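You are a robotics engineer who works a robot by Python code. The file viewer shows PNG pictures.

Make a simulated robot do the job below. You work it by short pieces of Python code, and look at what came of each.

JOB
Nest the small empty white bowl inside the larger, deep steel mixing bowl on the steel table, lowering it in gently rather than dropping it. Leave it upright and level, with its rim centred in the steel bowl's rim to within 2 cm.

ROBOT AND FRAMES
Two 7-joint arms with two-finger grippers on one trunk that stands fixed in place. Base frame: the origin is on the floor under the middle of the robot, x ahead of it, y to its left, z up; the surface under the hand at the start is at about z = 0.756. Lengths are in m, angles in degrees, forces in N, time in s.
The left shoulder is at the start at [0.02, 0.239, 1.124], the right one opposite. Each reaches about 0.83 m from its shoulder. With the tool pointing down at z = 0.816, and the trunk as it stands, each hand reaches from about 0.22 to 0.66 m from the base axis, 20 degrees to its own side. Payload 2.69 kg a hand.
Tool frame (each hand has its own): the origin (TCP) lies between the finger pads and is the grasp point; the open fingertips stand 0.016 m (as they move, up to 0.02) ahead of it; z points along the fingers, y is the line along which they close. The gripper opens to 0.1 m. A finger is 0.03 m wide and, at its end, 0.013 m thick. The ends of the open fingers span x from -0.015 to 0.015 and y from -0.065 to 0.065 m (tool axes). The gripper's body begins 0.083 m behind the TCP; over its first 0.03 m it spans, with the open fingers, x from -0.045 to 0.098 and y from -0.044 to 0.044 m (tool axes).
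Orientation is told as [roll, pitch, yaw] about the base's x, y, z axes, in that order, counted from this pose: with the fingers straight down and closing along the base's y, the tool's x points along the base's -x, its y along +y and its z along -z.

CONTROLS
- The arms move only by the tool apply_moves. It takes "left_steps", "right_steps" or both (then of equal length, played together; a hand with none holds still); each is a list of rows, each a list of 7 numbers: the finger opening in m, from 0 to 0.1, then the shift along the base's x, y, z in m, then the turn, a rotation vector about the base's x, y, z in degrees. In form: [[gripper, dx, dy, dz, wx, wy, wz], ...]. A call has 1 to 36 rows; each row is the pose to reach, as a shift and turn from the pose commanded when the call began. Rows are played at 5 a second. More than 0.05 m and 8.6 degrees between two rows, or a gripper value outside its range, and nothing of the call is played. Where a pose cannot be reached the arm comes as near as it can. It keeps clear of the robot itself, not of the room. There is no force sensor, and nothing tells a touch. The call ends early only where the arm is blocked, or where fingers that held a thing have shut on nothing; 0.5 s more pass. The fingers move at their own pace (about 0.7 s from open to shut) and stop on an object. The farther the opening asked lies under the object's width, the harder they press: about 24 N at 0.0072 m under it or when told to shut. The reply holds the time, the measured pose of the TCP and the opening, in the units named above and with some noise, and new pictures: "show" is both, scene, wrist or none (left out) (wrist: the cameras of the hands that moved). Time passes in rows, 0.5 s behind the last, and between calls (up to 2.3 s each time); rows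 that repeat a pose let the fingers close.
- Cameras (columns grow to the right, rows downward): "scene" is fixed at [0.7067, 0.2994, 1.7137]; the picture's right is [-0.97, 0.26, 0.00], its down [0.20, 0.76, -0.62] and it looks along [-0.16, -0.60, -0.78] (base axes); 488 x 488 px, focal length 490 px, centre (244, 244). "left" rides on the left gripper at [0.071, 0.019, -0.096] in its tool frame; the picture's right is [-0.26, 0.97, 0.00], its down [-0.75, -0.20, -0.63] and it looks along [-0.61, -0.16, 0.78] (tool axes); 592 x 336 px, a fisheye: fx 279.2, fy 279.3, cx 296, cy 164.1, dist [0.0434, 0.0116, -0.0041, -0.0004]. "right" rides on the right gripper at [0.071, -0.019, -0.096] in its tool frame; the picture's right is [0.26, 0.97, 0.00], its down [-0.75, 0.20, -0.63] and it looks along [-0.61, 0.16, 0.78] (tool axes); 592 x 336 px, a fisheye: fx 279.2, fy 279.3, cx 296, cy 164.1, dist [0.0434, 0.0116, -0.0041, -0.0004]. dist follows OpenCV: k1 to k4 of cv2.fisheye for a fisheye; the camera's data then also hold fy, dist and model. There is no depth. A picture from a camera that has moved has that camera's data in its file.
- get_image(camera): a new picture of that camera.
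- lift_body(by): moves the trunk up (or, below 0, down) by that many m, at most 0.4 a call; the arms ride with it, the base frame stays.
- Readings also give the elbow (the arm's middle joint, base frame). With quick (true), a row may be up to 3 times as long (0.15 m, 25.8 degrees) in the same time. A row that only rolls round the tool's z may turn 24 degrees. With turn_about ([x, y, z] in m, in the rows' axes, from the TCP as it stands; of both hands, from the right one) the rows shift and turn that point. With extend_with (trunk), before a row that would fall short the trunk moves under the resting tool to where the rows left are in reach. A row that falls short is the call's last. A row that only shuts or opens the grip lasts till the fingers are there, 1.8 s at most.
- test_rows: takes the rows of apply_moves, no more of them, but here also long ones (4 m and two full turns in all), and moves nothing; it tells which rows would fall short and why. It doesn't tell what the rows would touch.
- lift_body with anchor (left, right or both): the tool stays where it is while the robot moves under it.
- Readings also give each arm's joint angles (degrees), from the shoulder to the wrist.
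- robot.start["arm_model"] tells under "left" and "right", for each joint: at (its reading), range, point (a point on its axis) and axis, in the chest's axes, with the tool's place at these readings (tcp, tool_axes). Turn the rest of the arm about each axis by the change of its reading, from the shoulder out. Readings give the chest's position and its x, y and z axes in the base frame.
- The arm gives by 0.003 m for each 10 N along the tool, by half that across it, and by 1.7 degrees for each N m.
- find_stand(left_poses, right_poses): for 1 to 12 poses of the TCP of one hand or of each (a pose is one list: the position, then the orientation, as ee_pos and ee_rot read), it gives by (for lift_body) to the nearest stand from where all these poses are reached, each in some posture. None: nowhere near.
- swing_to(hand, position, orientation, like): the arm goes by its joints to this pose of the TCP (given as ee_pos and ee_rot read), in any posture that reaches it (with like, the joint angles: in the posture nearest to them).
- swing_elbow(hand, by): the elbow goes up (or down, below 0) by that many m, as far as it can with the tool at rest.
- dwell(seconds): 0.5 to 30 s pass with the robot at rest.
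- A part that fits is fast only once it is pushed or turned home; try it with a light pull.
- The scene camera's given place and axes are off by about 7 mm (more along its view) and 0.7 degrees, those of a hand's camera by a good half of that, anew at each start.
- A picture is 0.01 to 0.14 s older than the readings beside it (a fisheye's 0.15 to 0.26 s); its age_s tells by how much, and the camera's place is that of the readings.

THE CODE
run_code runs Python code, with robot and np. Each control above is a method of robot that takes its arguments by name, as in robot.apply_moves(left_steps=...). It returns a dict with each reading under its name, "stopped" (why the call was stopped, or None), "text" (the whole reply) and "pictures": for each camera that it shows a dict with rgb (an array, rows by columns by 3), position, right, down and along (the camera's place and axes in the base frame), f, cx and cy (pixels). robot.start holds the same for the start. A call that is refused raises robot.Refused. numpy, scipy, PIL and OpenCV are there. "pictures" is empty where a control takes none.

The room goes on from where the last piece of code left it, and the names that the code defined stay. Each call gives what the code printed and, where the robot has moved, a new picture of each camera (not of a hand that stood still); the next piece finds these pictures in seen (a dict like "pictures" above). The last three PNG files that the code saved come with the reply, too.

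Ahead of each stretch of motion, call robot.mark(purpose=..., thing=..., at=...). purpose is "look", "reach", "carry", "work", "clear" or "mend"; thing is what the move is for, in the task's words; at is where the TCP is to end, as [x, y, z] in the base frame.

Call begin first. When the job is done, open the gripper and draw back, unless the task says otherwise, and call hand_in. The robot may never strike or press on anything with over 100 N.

Request:
begin()

```text
The code runs in /workdir/runs/start0.
clock: 0.0
left_ee_pos: [0.43, 0.0178, 1.0953]
left_ee_rot: [0.1, 0.0, 0.0]
left_grip_width: 0.0999
left_joint angles: [155.0, -7.3, 33.0, 89.1, -9.1, -65.5, 36.6]
left_elbow: [0.1764, 0.1811, 1.403]
right_ee_pos: [0.4173, -0.422, 1.1225]
right_ee_rot: [0.1, 0.0, 0.0]
right_grip_width: 0.0999
right_joint angles: [166.0, 14.8, -18.3, 93.9, -9.5, -67.4, -18.1]
right_elbow: [0.1209, -0.3284, 1.4206]
trunk travel left (down, up): [-0.351, 0.339]
chest position: [0.0206, -0.0002, 1.1231]
chest axes: [[0.9999, 0.0001, -0.0172], [-0.0001, 1.0, 0.0001], [0.0172, -0.0001, 0.9999]]
at 0 s; pictures: scene, right, left
```

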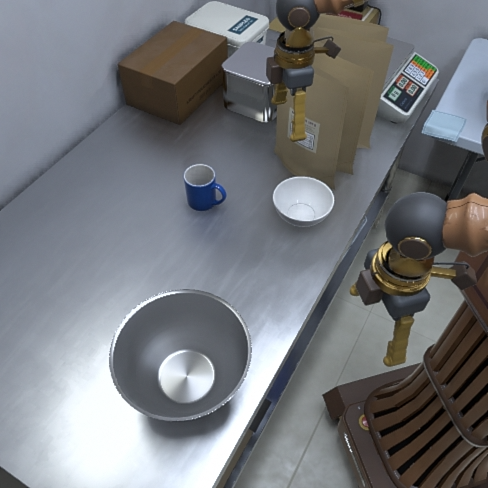

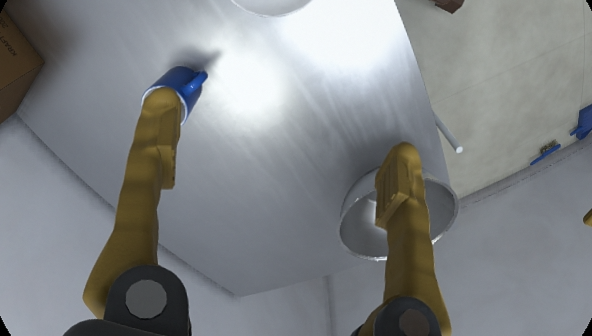

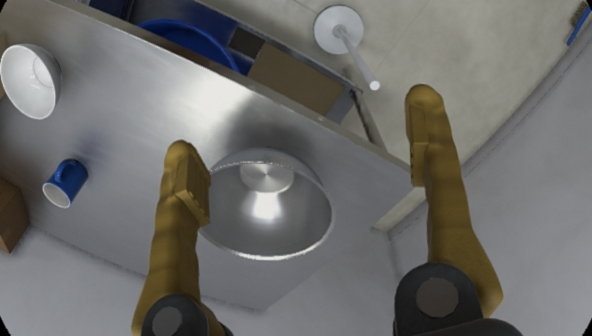

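```python
import cv2, json
from PIL import Image
S=robot.start
print(S.keys())
P0=S['pictures']
for k,v in P0.items():
    print(k,{a:(b if a!='rgb' else b.shape) for a,b in v.items()})
print(S['arm_model'])
def save(name,rgb,box=None,s=3):
    im=Image.fromarray(rgb)
    if box: im=im.crop(box)
    im=im.resize((im.width*s,im.height*s),Image.BICUBIC); im.save(name)
save('a.png',P0['scene']['rgb'],(255,160,355,240),10)
save('b.png',P0['scene']['rgb'],(95,275,270,440),6)
save('c.png',P0['left']['rgb'],None,2)
```

```text
dict_keys(['stopped', 'text', 'clock', 'left_ee_pos', 'left_ee_rot', 'left_grip_width', 'left_joint angles', 'left_elbow', 'right_ee_pos', 'right_ee_rot', 'right_grip_width', 'right_joint angles', 'right_elbow', 'trunk travel left (down, up)', 'chest position', 'chest axes', 'pictures', 'arm_model'])
scene {'position': array([0.7067, 0.2994, 1.7137]), 'right': array([-0.9654,  0.2606,  0.    ]), 'down': array([ 0.2041,  0.7561, -0.6219]), 'along': array([-0.1621, -0.6004, -0.7831]), 'f': 489.9, 'cx': 244.0, 'cy': 244.0, 'age_s': 0.036, 'rgb': (488, 488, 3)}
right {'position': array([ 0.3459, -0.4411,  1.2176]), 'right': array([-0.2582,  0.966 ,  0.0023]), 'down': array([0.7509, 0.1992, 0.6296]), 'along': array([ 0.6078,  0.1643, -0.7769]), 'f': 279.2, 'cx': 296.0, 'cy': 164.1, 'fy': 279.3, 'dist': array([ 0.0434,  0.0116, -0.0041, -0.0004]), 'model': 'fisheye', 'age_s': 0.191, 'rgb': (336, 592, 3)}
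left {'position': array([0.36  , 0.0355, 1.1911]), 'right': array([2.570e-01, 9.664e-01, 4.000e-04]), 'down': array([ 0.7513, -0.2001,  0.6289]), 'along': array([ 0.6078, -0.1613, -0.7775]), 'f': 279.2, 'cx': 296.0, 'cy': 164.1, 'fy': 279.3, 'dist': array([ 0.0434,  0.0116, -0.0041, -0.0004]), 'model': 'fisheye', 'age_s': 0.227, 'rgb': (336, 592, 3)}
{'left': {'at': [154.98, -7.35, 32.99, 89.14, -9.09, -65.45, 36.63], 'range': [[-66.0, 170.0], [-23.0, 147.0], [-147.0, 147.0], [2.0, 144.0], [-164.0, 164.0], [-115.0, 115.0], [-172.0, 172.0]], 'point': [[0.0006, 0.1699, 0.0004], [0.0006, 0.2389, 0.0004], [0.0397, 0.2265, 0.088], [0.1526, 0.1817, 0.2805], [0.2351, 0.1265, 0.2702], [0.3856, 0.0169, 0.191], [0.3874, 0.017, 0.136]], 'axis': [[0.0, -1.0, 0.0001], [-0.9133, 0.0, 0.4072], [-0.4038, 0.1278, -0.9059], [0.541, 0.8319, -0.1238], [-0.7437, 0.5419, 0.3914], [-0.5962, -0.8025, -0.0218], [-0.0339, -0.0019, 0.9994]], 'slides': [False, False, False, False, False, False, False], 'tcp': [0.3925, 0.0173, -0.0139], 'tool_axes': [[-0.9994, 0.0, -0.0339], [-0.0001, 1.0, 0.0019], [0.0339, 0.0019, -0.9994]]}, 'right': {'at': [165.97, 14.81, -18.32, 93.85, -9.46, -67.38, -18.09], 'range': [[-66.0, 170.0], [-23.0, 147.0], [-147.0, 147.0], [2.0, 144.0], [-164.0, 164.0], [-115.0, 115.0], [-172.0, 172.0]], 'point': [[0.0006, -0.1697, 0.0004], [0.0006, -0.2387, 0.0005], [0.0217, -0.2635, 0.0915], [0.0978, -0.3301, 0.2955], [0.1908, -0.3655, 0.2889], [0.3709, -0.4234, 0.217], [0.3727, -0.4233, 0.1621]], 'axis': [[0.0, -1.0, 0.0001], [0.9742, 0.0, -0.2256], [0.2181, -0.2556, 0.9419], [0.3609, 0.9178, 0.1654], [0.89, -0.286, -0.355], [-0.3103, -0.9506, -0.012], [0.0339, 0.0016, -0.9994]], 'slides': [False, False, False, False, False, False, False], 'tcp': [0.3778, -0.4231, 0.0121], 'tool_axes':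 [[-0.9994, 0.0, -0.0339], [-0.0001, 1.0, 0.0016], [0.0339, 0.0016, -0.9994]]}}
at 0 s; pictures: a.png, b.png, c.png
```

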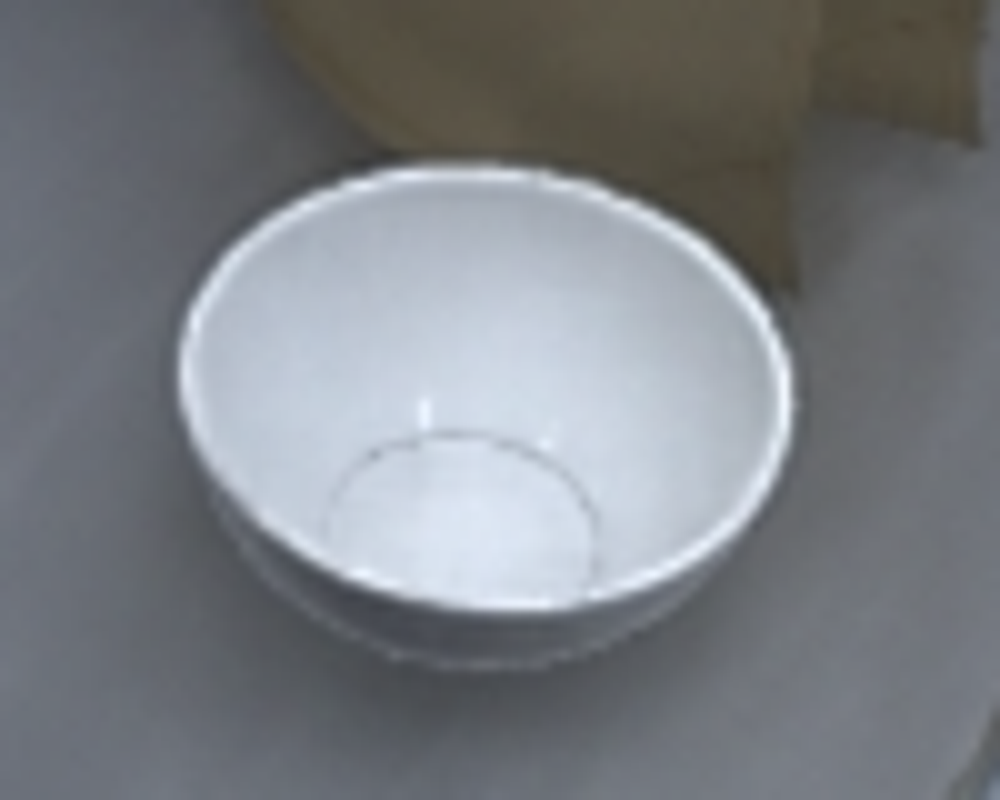

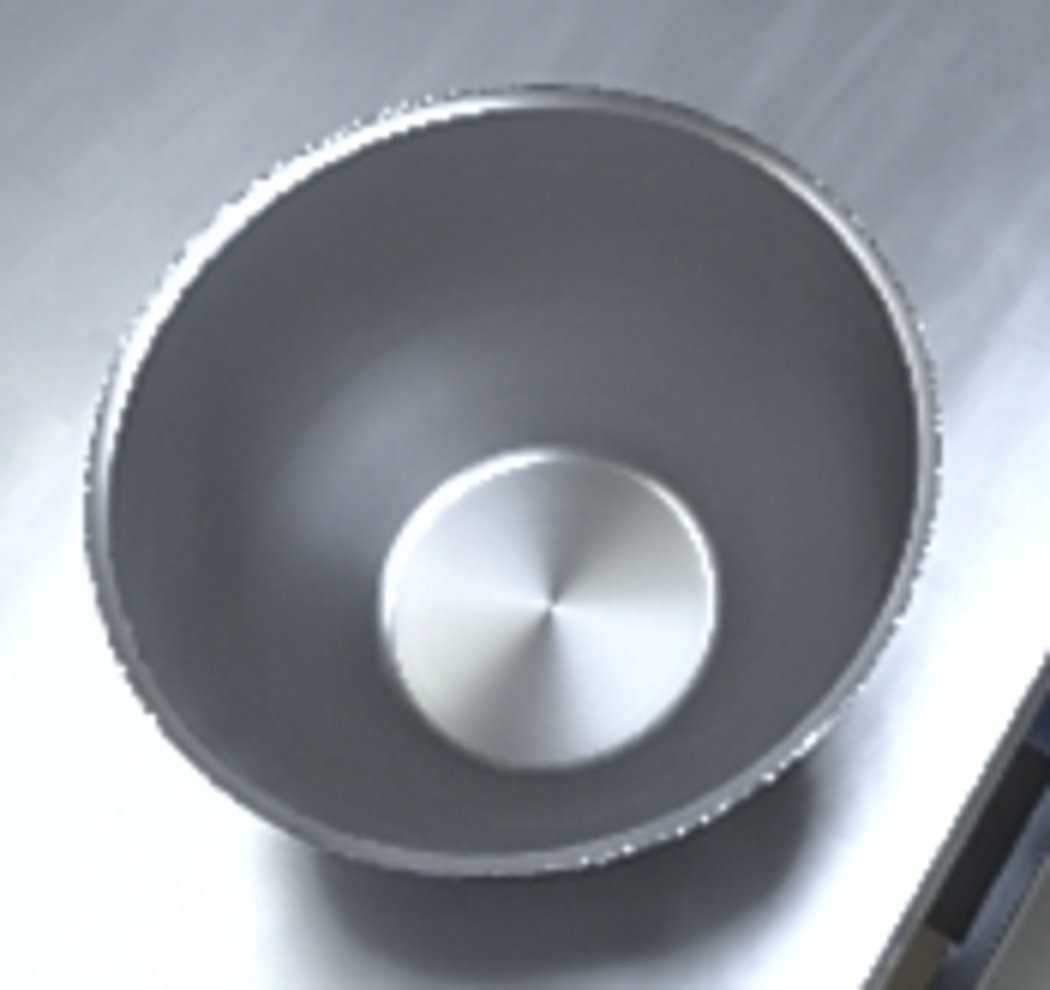

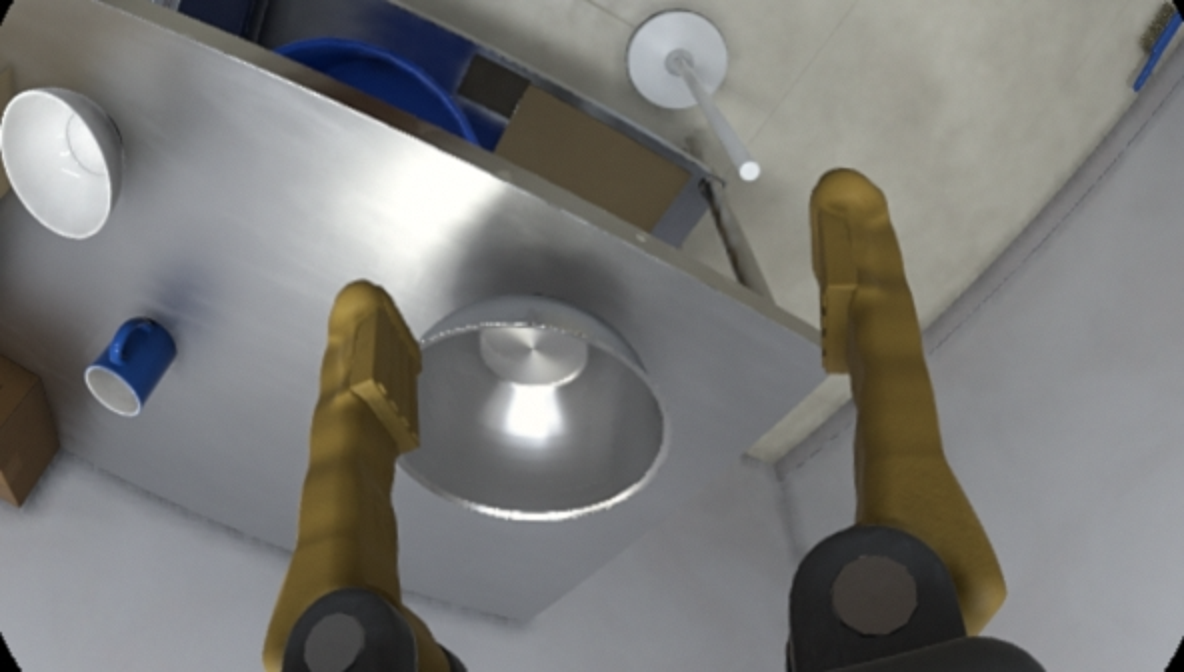

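```python
def ray(c,uv):
    uv=np.atleast_2d(np.array(uv,float))
    if c.get('model')=='fisheye':
        K=np.array([[c['f'],0,c['cx']],[0,c['fy'],c['cy']],[0,0,1]])
        n=cv2.fisheye.undistortPoints(uv.reshape(-1,1,2),K,np.array(c['dist'])).reshape(-1,2)
    else:
        n=(uv-[c['cx'],c['cy']])/c['f']
    d=n[:,:1]*c['right']+n[:,1:]*c['down']+c['along']
    return d/np.linalg.norm(d,axis=1,keepdims=True)
def onz(c,uv,z):
    d=ray(c,uv); t=(z-c['position'][2])/d[:,2]
    return c['position']+d*t[:,None]
def proj(c,P):
    P=np.atleast_2d(P)-c['position']
    X=P@c['right'];Y=P@c['down'];Z=P@c['along']
    if c.get('model')=='fisheye':
        r=np.hypot(X,Y);th=np.arctan2(r,Z);k=c['dist']
        td=th*(1+k[0]*th**2+k[1]*th**4+k[2]*th**6+k[3]*th**8)
        return np.stack([c['cx']+c['f']*td*X/r,c['cy']+c['fy']*td*Y/r],1)
    return np.stack([c['cx']+c['f']*X/Z,c['cy']+c['f']*Y/Z],1)
save('a.png',P0['left']['rgb'],(0,30,100,130),10)
save('b.png',P0['left']['rgb'],(185,135,345,275),7)
save('c.png',P0['right']['rgb'],(200,0,480,280),4)
```

```text
at 0 s; pictures: a.png, b.png, c.png
```

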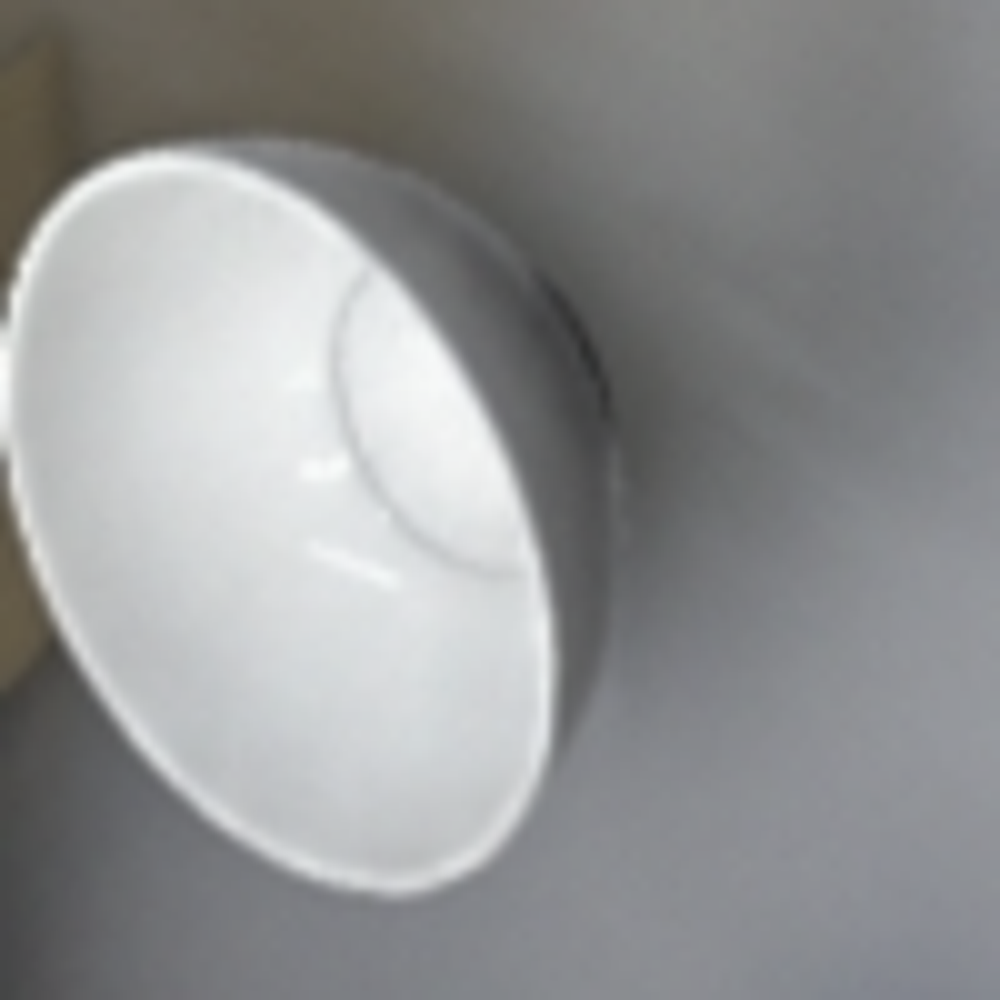

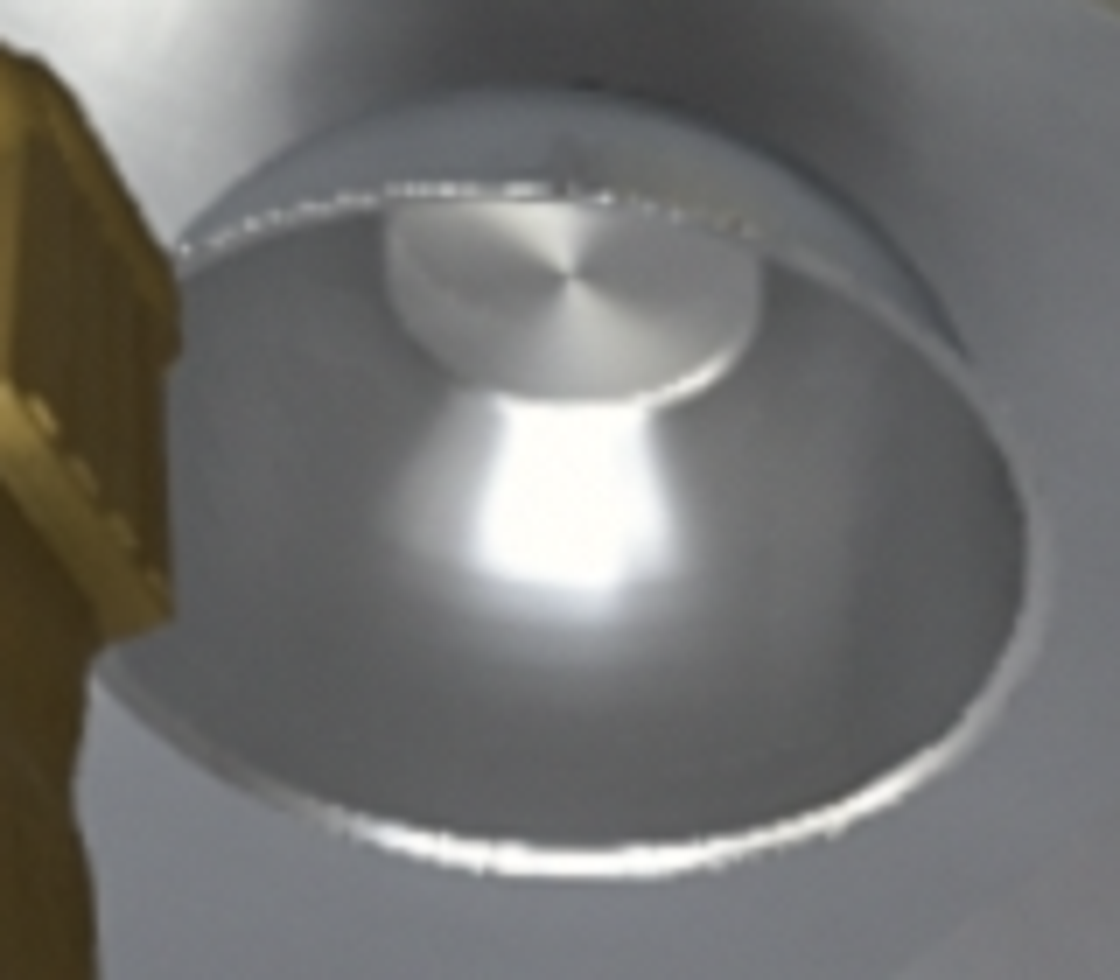

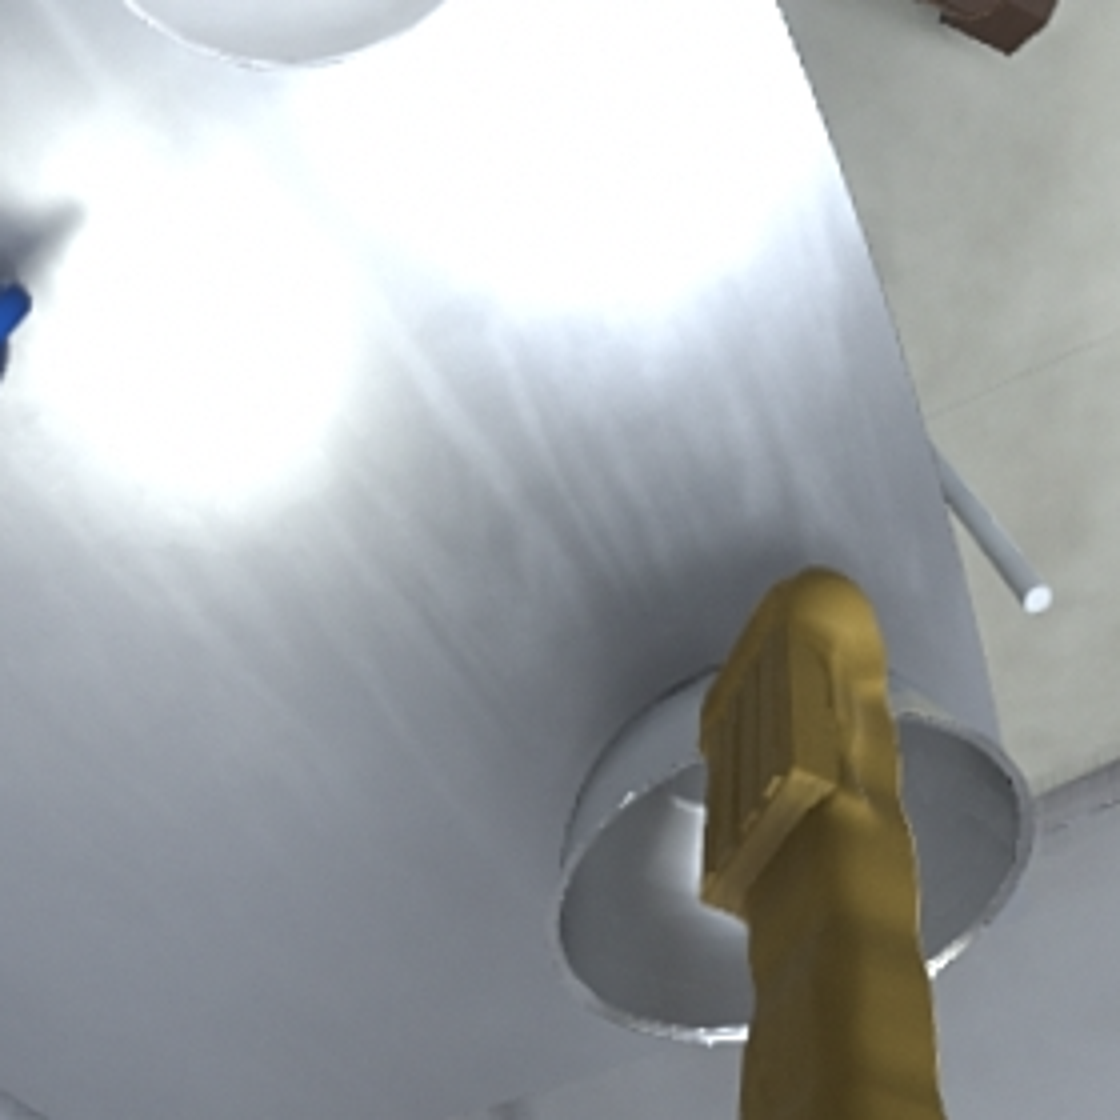

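```python
from scipy.optimize import least_squares
def px(pts,o,s): return np.array(pts,float)/s+np.array(o)-0.5
def fitc(obs,x0,fixz=None):
    def res(p):
        out=[]
        for c,uv in obs:
            z=p[2] if fixz is None else fixz
            Q=onz(c,uv,z); out.append((np.hypot(Q[:,0]-p[0],Q[:,1]-p[1])-p[3])*1000)
        return np.concatenate(out)
    r=least_squares(res,x0); return r.x,np.round(r.fun,1)
Ws=px([(180,370),(210,280),(290,205),(400,165),(470,162),(560,172),(680,228),(760,310),(793,400),(770,490),(690,565),(600,603),(500,613),(400,595),(300,548),(215,470)],(255,160),10)
Wl=px([(160,148),(250,170),(350,235),(450,350),(520,490),(557,660),(540,780),(480,868),(400,895),(300,872),(200,808),(100,695),(25,560),(15,270),(70,185)],(0,30),10)
Wr=px([(125,0),(200,50),(280,68),(360,55),(440,5)],(200,0),4)
Ss=px([(85,500),(125,350),(220,210),(380,115),(550,85),(700,115),(830,195),(915,320),(941,460),(905,620),(820,745),(680,835),(490,878),(330,850),(200,765),(110,640)],(95,275),6)
Sl=px([(185,243),(300,200),(480,180),(650,195),(800,250),(950,350),(1030,480),(1045,580),(1000,705),(900,800),(750,860),(600,880),(450,865),(300,820),(180,755),(110,695)],(185,135),7)
Sr=px([(550,920),(575,850),(630,792),(690,757),(920,705),(990,742),(1030,800),(1025,880),(985,935),(935,975),(710,1042),(630,1025),(570,985)],(200,0),4)
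sc,L0,R0=P0['scene'],P0['left'],P0['right']
print(fitc([(sc,Ws),(L0,Wl),(R0,Wr)],[.35,-.45,.82,.07]))
print(fitc([(L0,Wl),(R0,Wr)],[.35,-.45,.82,.07]))
print(fitc([(sc,Ss),(L0,Sl),(R0,Sr)],[.65,-.1,.9,.13]))
print(fitc([(L0,Sl),(R0,Sr)],[.65,-.1,.9,.13]))
def tri(obs):
    A=np.zeros((3,3));b=np.zeros(3)
    for c,uv in obs:
        d=ray(c,uv)[0];M=np.eye(3)-np.outer(d,d);A+=M;b+=M@c['position']
    p=np.linalg.solve(A,b)
    return p,[np.round(proj(c,p)[0]-np.ravel(uv),1) for c,uv in obs]
print(tri([(sc,px([(552,607)],(95,275),6)),(L0,px([(570,278)],(185,135),7))]))
Fs=px([(380,610),(430,495),(550,447),(670,490),(718,600),(670,720),(540,770),(430,725)],(95,275),6)
for z in (.756,.76,.765): print(fitc([(sc,Fs)],[.65,-.1,z,.05],z))
WFs=px([(330,520),(375,455),(450,432),(550,460),(598,530)],(255,160),10)
WFl=px([(365,270),(335,360),(360,470),(430,550),(520,573)],(0,30),10)
print(fitc([(sc,WFs),(L0,WFl)],[.35,-.45,.76,.03]))
for z in (.756,.765,.775): print(fitc([(sc,WFs)],[.35,-.45,z,.03],z),fitc([(L0,WFl)],[.35,-.45,z,.03],z))
```

```text
(array([ 0.33750778, -0.4903296 ,  0.81222915,  0.07910348]), array([-0.2,  2.8,  6.5,  9.2,  8.6,  8.4,  4.1,  0.1, -2.3, -5.3, -8.2,
       -8.5, -8.6, -9.2, -8.6, -4.9,  1.4,  2.7,  4.7,  6.5,  6.7,  5.7,
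        3.2,  0.8, -1.7, -5.1, -7.6, -9.4, -7.5, -5.3, -2.1, -6.4,  0.8,
        6.8, 10.3, 11.5]))
(array([ 0.33959897, -0.47481517,  0.81800883,  0.07676028]), array([ 0.5, -0.3, -0.3,  0.2, -0. , -0.1, -0.9, -0.5, -0.2, -0.7, -0.7,
       -0.7,  1.4, -0.3,  0.1, -0.1,  1. ,  1.8,  1.1, -1.1]))
(array([ 0.71063725, -0.12635337,  0.87850869,  0.13189152]), array([ 2.8,  3.4,  7.3,  6.7,  5.6,  2.7,  0.4, -2.1, -3.5, -3.5, -2.5,
       -3.7, -3. , -2.5, -2.3,  0.6,  0.9,  2.1,  3. ,  4.9,  4. ,  3.6,
        1. ,  0.4,  0.3,  1.5,  1. ,  0.8, -2.1, -4.1, -4.8, -5.1, -3.9,
       -2.4, -1.1, -2.3,  2.4, -3.4, -4.2,  0.7,  1.7,  1.4,  2.1, -1.8,
       -2.9]))
(array([ 0.71154394, -0.12360888,  0.87719749,  0.13197571]), array([ 1.7,  2. ,  2. ,  3.1,  1.6,  0.8, -1.9, -2.4, -1.8,  0.6,  1.5,
        2.5,  0.6, -0.7, -0.9, -1.2, -1.9, -0.5,  0.5, -1. ,  2.5, -3.9,
       -5.2, -0.5,  0.7,  0.6,  2.8, -0.5, -1.1]))
(array([ 0.71234165, -0.12686137,  0.75571343]), [array([0.7, 2.2]), array([-1.9,  1.1])])
(array([ 0.71325656, -0.13368944,  0.75587955,  0.05831746]), array([-0.3,  1.7, -0.1, -1.1, -0.6,  1.7,  0.2, -1.5]))
(array([ 0.7132292 , -0.13188063,  0.88333549,  0.05807389]), array([-0.3,  1.7, -0.1, -1.1, -0.6,  1.7,  0.2, -1.5]))
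(array([ 0.71319495, -0.12961951,  0.88871803,  0.05776942]), array([-0.3,  1.6, -0.1, -1.1, -0.5,  1.7,  0.2, -1.5]))
(array([ 0.33379658, -0.50851445,  0.73506735,  0.03784976]), array([-3.5,  2.4,  6.4,  6.5,  2.5, -4.6, -7.4, -4.5, -1.1,  3.3]))
(array([ 0.33628661, -0.49783891,  0.75600179,  0.03520021]), array([ 0.2, -0.4,  0.3,  0. , -0.1])) (array([ 0.33932524, -0.47919847,  0.7707161 ,  0.03574937]), array([ 0.3, -0.6,  0.5, -0.1, -0.1]))
(array([ 0.33976757, -0.49034685,  0.76500022,  0.03486941]), array([ 0.2, -0.4,  0.3,  0. , -0.1])) (array([ 0.3397529 , -0.46855195,  0.7654645 ,  0.03500992]), array([ 0.3, -0.6,  0.5, -0.1, -0.1]))
(array([ 0.34363531, -0.48202234,  0.76033202,  0.03450185]), array([ 0.2, -0.4,  0.3,  0. , -0.1])) (array([ 0.34022807, -0.45672255,  0.77517586,  0.03418826]), array([ 0.3, -0.6,  0.5, -0.1, -0.1]))
at 0 s; pictures: none, as the robot has not moved
```

```python
def env(c,uv,ctr,zs):
    return np.array([np.min(np.hypot(*(onz(c,uv,z)[:,:2]-ctr).T)) for z in zs])
zs=np.arange(.756,.822,.006)
sl=px([(215,140),(260,135),(350,152),(440,195),(520,260),(580,355),(615,480),(610,620),(580,720)],(0,30),10)
ss=px([(205,470),(225,520),(260,575),(330,630),(400,660),(480,668),(560,660),(640,625),(710,560)],(255,160),10)
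cl=fitc([(L0,Wl)],[.35,-.45,.82,.07],.818)[0]; cs=fitc([(sc,Ws)],[.35,-.45,.82,.07],.818)[0]
print(cl,cs)
print(np.round(np.c_[zs,env(L0,sl,cl[:2],zs),env(sc,ss,cs[:2],zs)],4))
zs=np.arange(.756,.88,.01)
s2=px([(200,215),(270,160),(380,110),(480,88),(580,88),(700,120),(800,180),(900,260),(965,350)],(185,135),7)
s3=px([(560,860),(575,795),(610,740),(660,695),(715,665)],(200,0),4)
c2=fitc([(L0,Sl)],[.7,-.1,.88,.13],.877)[0]; c3=fitc([(R0,Sr)],[.7,-.1,.88,.13],.877)[0];print(c2,c3,fitc([(sc,Ss)],[.7,-.1,.88,.13],.877)[0])
print(np.round(np.c_[zs,env(L0,s2,c2[:2],zs),env(R0,s3,c3[:2],zs)],4))
save('a.png',sc['rgb'],(335,180,488,380),5)
save('b.png',sc['rgb'],(240,0,400,240),4)
save('c.png',R0['rgb'],None,2)
```

```text
[ 0.33921999 -0.47483375  0.82780482  0.07659958] [ 0.3378601  -0.49391695 -0.18002338  0.07750252]
[[0.756  0.0381 0.0434]
 [0.762  0.0446 0.0485]
 [0.768  0.0509 0.0536]
 [0.774  0.0564 0.0588]
 [0.78   0.0612 0.0629]
 [0.786  0.0648 0.0661]
 [0.792  0.0685 0.0679]
 [0.798  0.0708 0.07  ]
 [0.804  0.0735 0.0725]
 [0.81   0.0757 0.0753]
 [0.816  0.0785 0.078 ]]
[ 0.7108533  -0.12404424  0.88        0.13259394] [ 0.71291077 -0.12340073  0.7746432   0.13155425] [ 0.71243748 -0.13190941  0.88        0.13266709]
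[[0.756  0.0708 0.0651]
 [0.766  0.078  0.0742]
 [0.776  0.0852 0.0833]
 [0.786  0.0922 0.0924]
 [0.796  0.0981 0.1008]
 [0.806  0.1037 0.1083]
 [0.816  0.1096 0.1143]
 [0.826  0.1144 0.1189]
 [0.836  0.1179 0.1202]
 [0.846  0.1219 0.1223]
 [0.856  0.1261 0.1255]
 [0.866  0.1302 0.1297]
 [0.876  0.1348 0.1349]]
at 0 s; pictures: a.png, b.png, c.png
```

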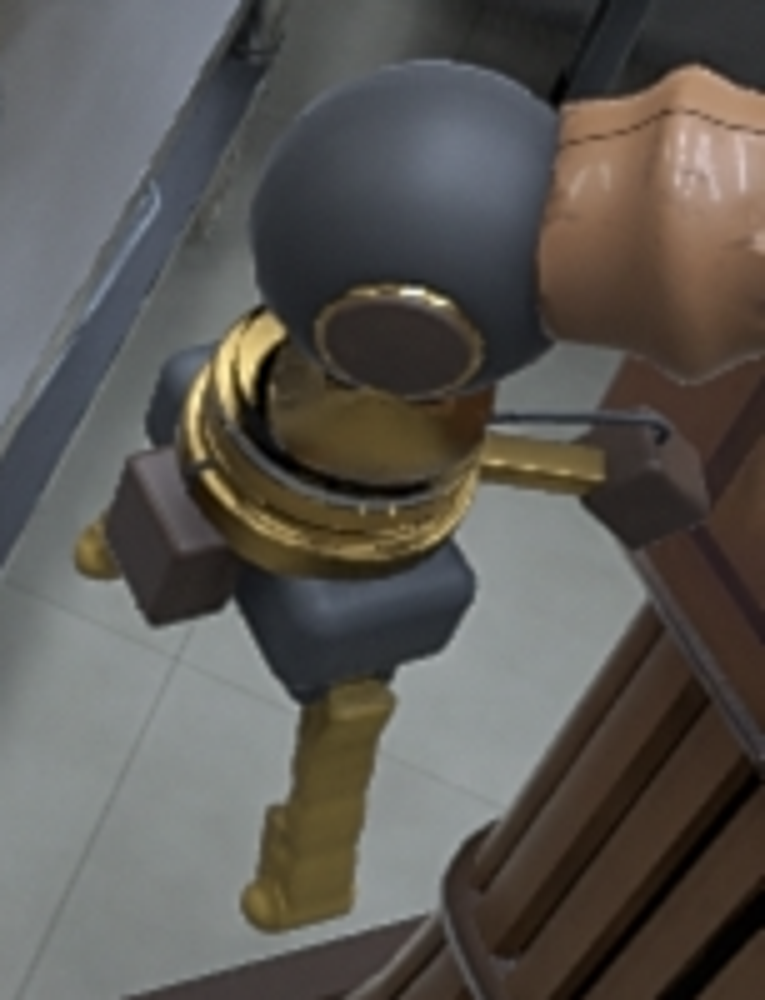

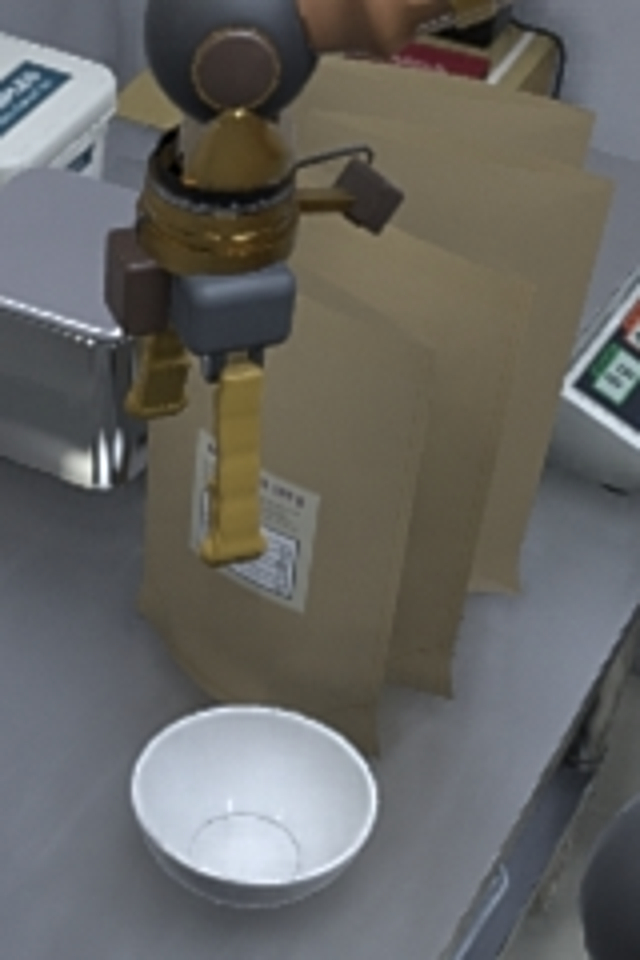

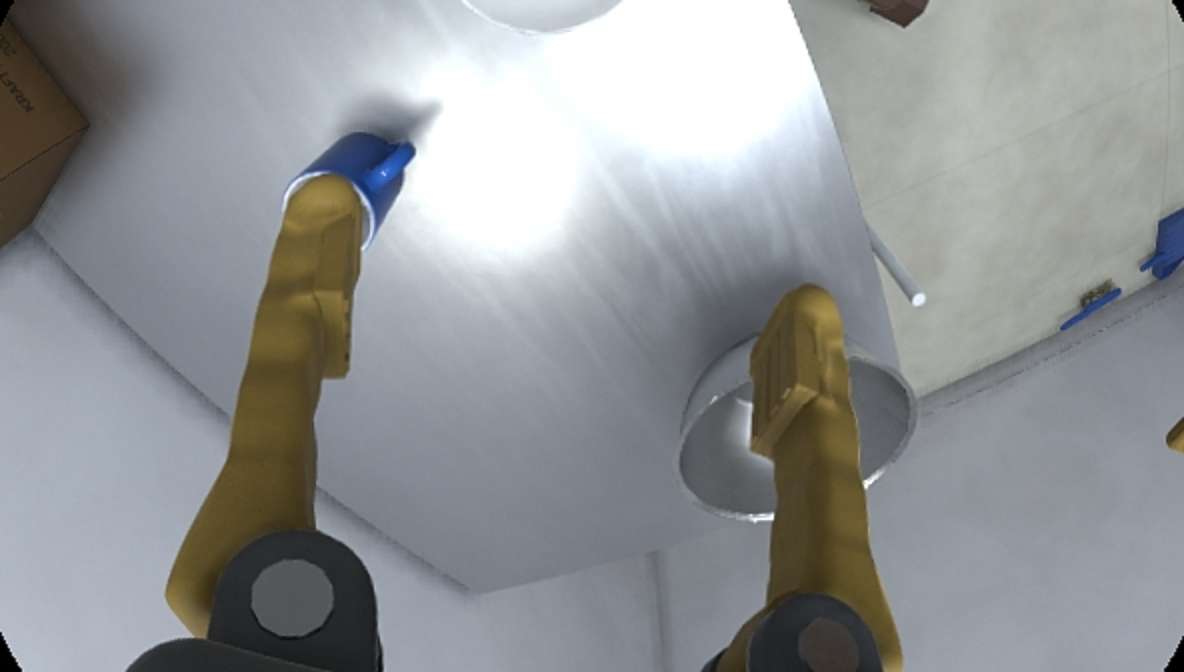

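```python
from scipy.spatial.transform import Rotation as Ro
B=np.diag([-1.,1,-1])
def Rt(rpy): return Ro.from_euler('xyz',rpy,degrees=True).as_matrix()@B
def rpy(R): return Ro.from_matrix(R@B).as_euler('xyz',degrees=True)
def toolcam(c,pos,rot):
    R=Rt(rot); d=dict(c)
    d['position']=R.T@(c['position']-np.array(pos))
    for k in('right','down','along'): d[k]=R.T@c[k]
    return d
TC=toolcam(R0,S['right_ee_pos'],S['right_ee_rot'])
print(TC['position'])
def onx(c,uv,x):
    d=ray(c,uv); t=(x-c['position'][0])/d[:,0]; return c['position']+d*t[:,None]
for x in (0.01,0.015,0.02,0.025):
    print(x,np.round(onx(TC,px([(292,597),(830,650)],(0,0),2),x),4).tolist(), np.round(onx(TC,px([(325,178),(812,285)],(0,0),2),x),4).tolist())
print('outer',np.round(onx(TC,px([(325,178),(288,210),(262,295),(240,370),(228,460),(190,530),(168,585),(180,615),(205,638)],(0,0),2),.012),4))
print('inner',np.round(onx(TC,px([(358,205),(345,292),(322,292),(318,440),(315,530)],(0,0),2),.014),4))
print('mount',np.round(onx(TC,px([(295,532),(230,560),(210,620),(375,610),(160,642),(125,670)],(0,0),2),.018),4))
print('bag corners',onz(sc,[(334,189),(276,152),(300,178)],.756))
print('mug',tri([(sc,[199.5,175]),(L0,[56.5,195])]))
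```

```text
[ 0.0714     -0.01893399 -0.09513319]
0.01 [[0.01, -0.0363, -0.0735], [0.01, 0.0296, -0.0732]] [[0.01, -0.0667, 0.0186], [0.01, 0.057, 0.0208]]
0.015 [[0.015, -0.0349, -0.0752], [0.015, 0.0257, -0.075]] [[0.015, -0.0628, 0.0093], [0.015, 0.0509, 0.0113]]
0.02 [[0.02, -0.0334, -0.077], [0.02, 0.0217, -0.0767]] [[0.02, -0.0589, 0.0], [0.02, 0.0447, 0.0019]]
0.025 [[0.025, -0.032, -0.0788], [0.025, 0.0178, -0.0785]] [[0.025, -0.055, -0.0092], [0.025, 0.0385, -0.0076]]
outer [[ 0.012  -0.0651  0.0148]
 [ 0.012  -0.0666 -0.0013]
 [ 0.012  -0.0589 -0.0281]
 [ 0.012  -0.0545 -0.0447]
 [ 0.012  -0.0494 -0.0594]
 [ 0.012  -0.0498 -0.0698]
 [ 0.012  -0.0495 -0.0769]
 [ 0.012  -0.0468 -0.0796]
 [ 0.012  -0.0433 -0.0811]]
inner [[ 0.014  -0.0526  0.0024]
 [ 0.014  -0.045  -0.0254]
 [ 0.014  -0.0485 -0.0266]
 [ 0.014  -0.0386 -0.0546]
 [ 0.014  -0.035  -0.0667]]
mount [[ 0.018  -0.0359 -0.0694]
 [ 0.018  -0.0413 -0.0743]
 [ 0.018  -0.041  -0.0807]
 [ 0.018  -0.0259 -0.0757]
 [ 0.018  -0.0449 -0.0843]
 [ 0.018  -0.0472 -0.0879]]
bag corners [[ 0.22015906 -0.55643164  0.756     ]
 [ 0.32798437 -0.74318372  0.756     ]
 [ 0.29592382 -0.62153922  0.756     ]]
mug (array([ 0.58027963, -0.61313023,  0.83878517]), [array([-0.7,  1.9]), array([-2.1,  0.3])])
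at 0 s; pictures: none, as the robot has not moved
```

```python
def Rg(az,tilt):  # tool +y points outward along azimuth az; wrist leans outward by tilt
    return Ro.from_euler('z',az-90,degrees=True).as_matrix()@Ro.from_euler('x',-tilt,degrees=True).as_matrix()@B
def er(az): return np.array([np.cos(np.radians(az)),np.sin(np.radians(az)),0])
print(Rg(180,10).round(2))
cur_p=np.array(S['right_ee_pos']);cur_R=Rt(S['right_ee_rot']);cur_g=.1
def row(g,p,R): return [float(g)]+list(map(float,p-cur_p))+list(map(float,Ro.from_matrix(R@cur_R.T).as_rotvec(degrees=True)))
W=np.array([.34,-.475,0]);SB=np.array([.712,-.124,0]);Z=np.array([0,0,1.])
for a0 in (90,120,150):
  for a1,t in ((185,8),(185,0)):
    rows=[row(.04,W+.072*er(a0)+.89*Z,Rg(a0,t)),row(.04,W+.072*er(a0)+.81*Z,Rg(a0,t)),row(.04,W+.072*er(a0)+.96*Z,Rg(a0,t)),
      row(.04,SB+.07*er(a1)+.98*Z,Rg(a1,t)),row(.04,SB+.07*er(a1)+.812*Z,Rg(a1,t))]
    print(a0,a1,t,robot.test_rows(right_steps=rows)['text'])
print(robot.find_stand(right_poses=[list(SB+.07*er(185)+.812*Z)+list(rpy(Rg(185,0)))])['text'])
```

```text
[[-0.   -0.98  0.17]
 [-1.    0.   -0.  ]
 [ 0.   -0.17 -0.98]]
90 185 8 every row is in reach
90 185 0 right hand would fall short: row 4, 5 (row 4: the arm is stretched; short by 0.011 m and 3.0 degrees; no clear posture reaches the last pose from here; it does with the tool turned by [3.0, -30.0, 0.0] degrees about the base axes; with extend_with the robot looks for a place from which the rows are in reach)
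120 185 8 every row is in reach
120 185 0 right hand would fall short: row 4, 5 (row 4: the arm is stretched; short by 0.011 m and 1.0 degrees; no clear posture reaches the last pose from here; it does with the tool turned by [3.0, -30.0, 0.0] degrees about the base axes; with extend_with the robot looks for a place from which the rows are in reach)
150 185 8 every row is in reach
150 185 0 right hand would fall short: row 4, 5 (row 4: the arm is stretched; short by 0.012 m and 1.0 degrees; no clear posture reaches the last pose from here; it does with the tool turned by [3.0, -30.0, 0.0] degrees about the base axes; with extend_with the robot looks for a place from which the rows are in reach)
by: None
at 0 s; pictures: scene
```

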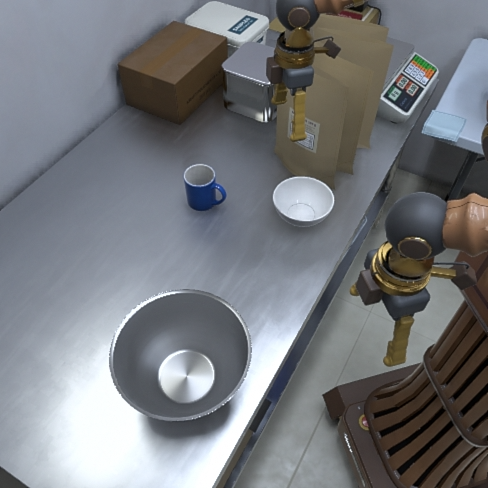

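```python
from scipy.spatial.transform import Slerp
def ease(n):
    t=np.arange(1,n+1)/n; return t*t*(3-2*t)
def line(p,R,g,n):
    sl=Slerp([0,1],Ro.from_matrix([cur_R,R]))
    return [(cur_g+(g-cur_g)*s,cur_p+(p-cur_p)*s,sl(s).as_matrix()) for s in ease(n)]
def play(poses,**kw):
    global cur_p,cur_R,cur_g,last
    last=robot.apply_moves(right_steps=[row(*q) for q in poses],**kw)
    cur_g,cur_p,cur_R=poses[-1]
    print(last['text']); return last
AZ=100;TI=10
Rgr=Rg(AZ,TI)
G=W+.072*er(AZ)+.812*Z
pre=G-.065*Rgr[:,2]
robot.mark(purpose='reach',thing='small white bowl',at=list(map(float,G)))
play(line(pre,Rgr,.036,10));print(pre,rpy(Rgr))
```

```text
clock: 3.1
left_ee_pos: [0.4305, 0.0182, 1.0948]
left_ee_rot: [0.2, 0.1, 0.0]
left_grip_width: 0.0999
left_joint angles: [154.9, -7.4, 32.9, 89.2, -9.1, -65.4, 36.6]
left_elbow: [0.1755, 0.1806, 1.4016]
right_ee_pos: [0.3244, -0.3923, 0.875]
right_ee_rot: [-9.8, -0.2, 9.9]
right_grip_width: 0.0374
right_joint angles: [144.5, 8.4, -21.7, 132.1, -18.5, -6.0, -13.6]
right_elbow: [0.2302, -0.2983, 1.3664]
right joints allow a turn about the tool's z of: [270.0, -210.0]
trunk travel left (down, up): [-0.351, 0.339]
chest position: [0.0205, -0.0001, 1.1231]
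chest axes: [[0.9999, 0.0001, -0.0172], [-0.0001, 1.0, 0.0], [0.0172, 0.0, 0.9999]]
[ 0.32553734 -0.39297819  0.8760125 ] [-1.00000000e+01  1.27222187e-14  1.00000000e+01]
at 3 s; pictures: scene, right
```

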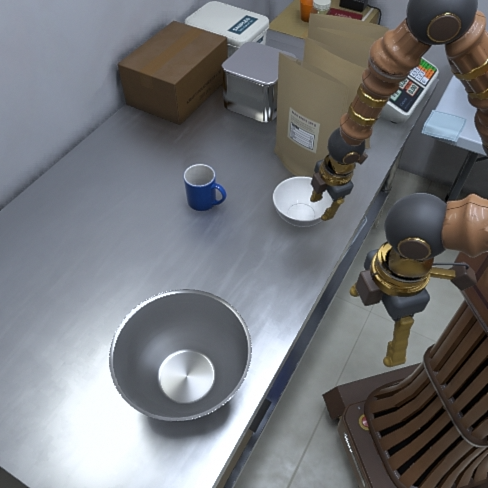

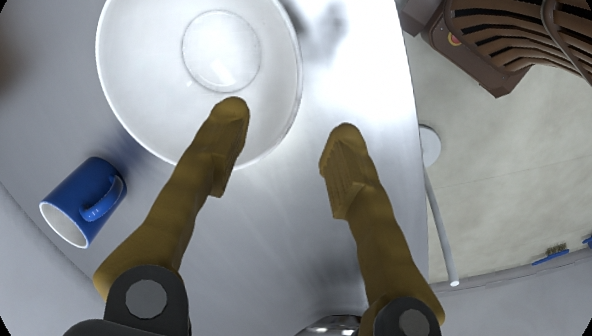

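```python
R1=seen['right'];S1=seen['scene'];st1=last
save('a.png',R1['rgb'],(80,0,320,200),5)
save('b.png',R1['rgb'],(60,76,460,336),3)
save('c.png',S1['rgb'],(260,120,390,240),8)
```

```text
at 3 s; pictures: a.png, b.png, c.png
```

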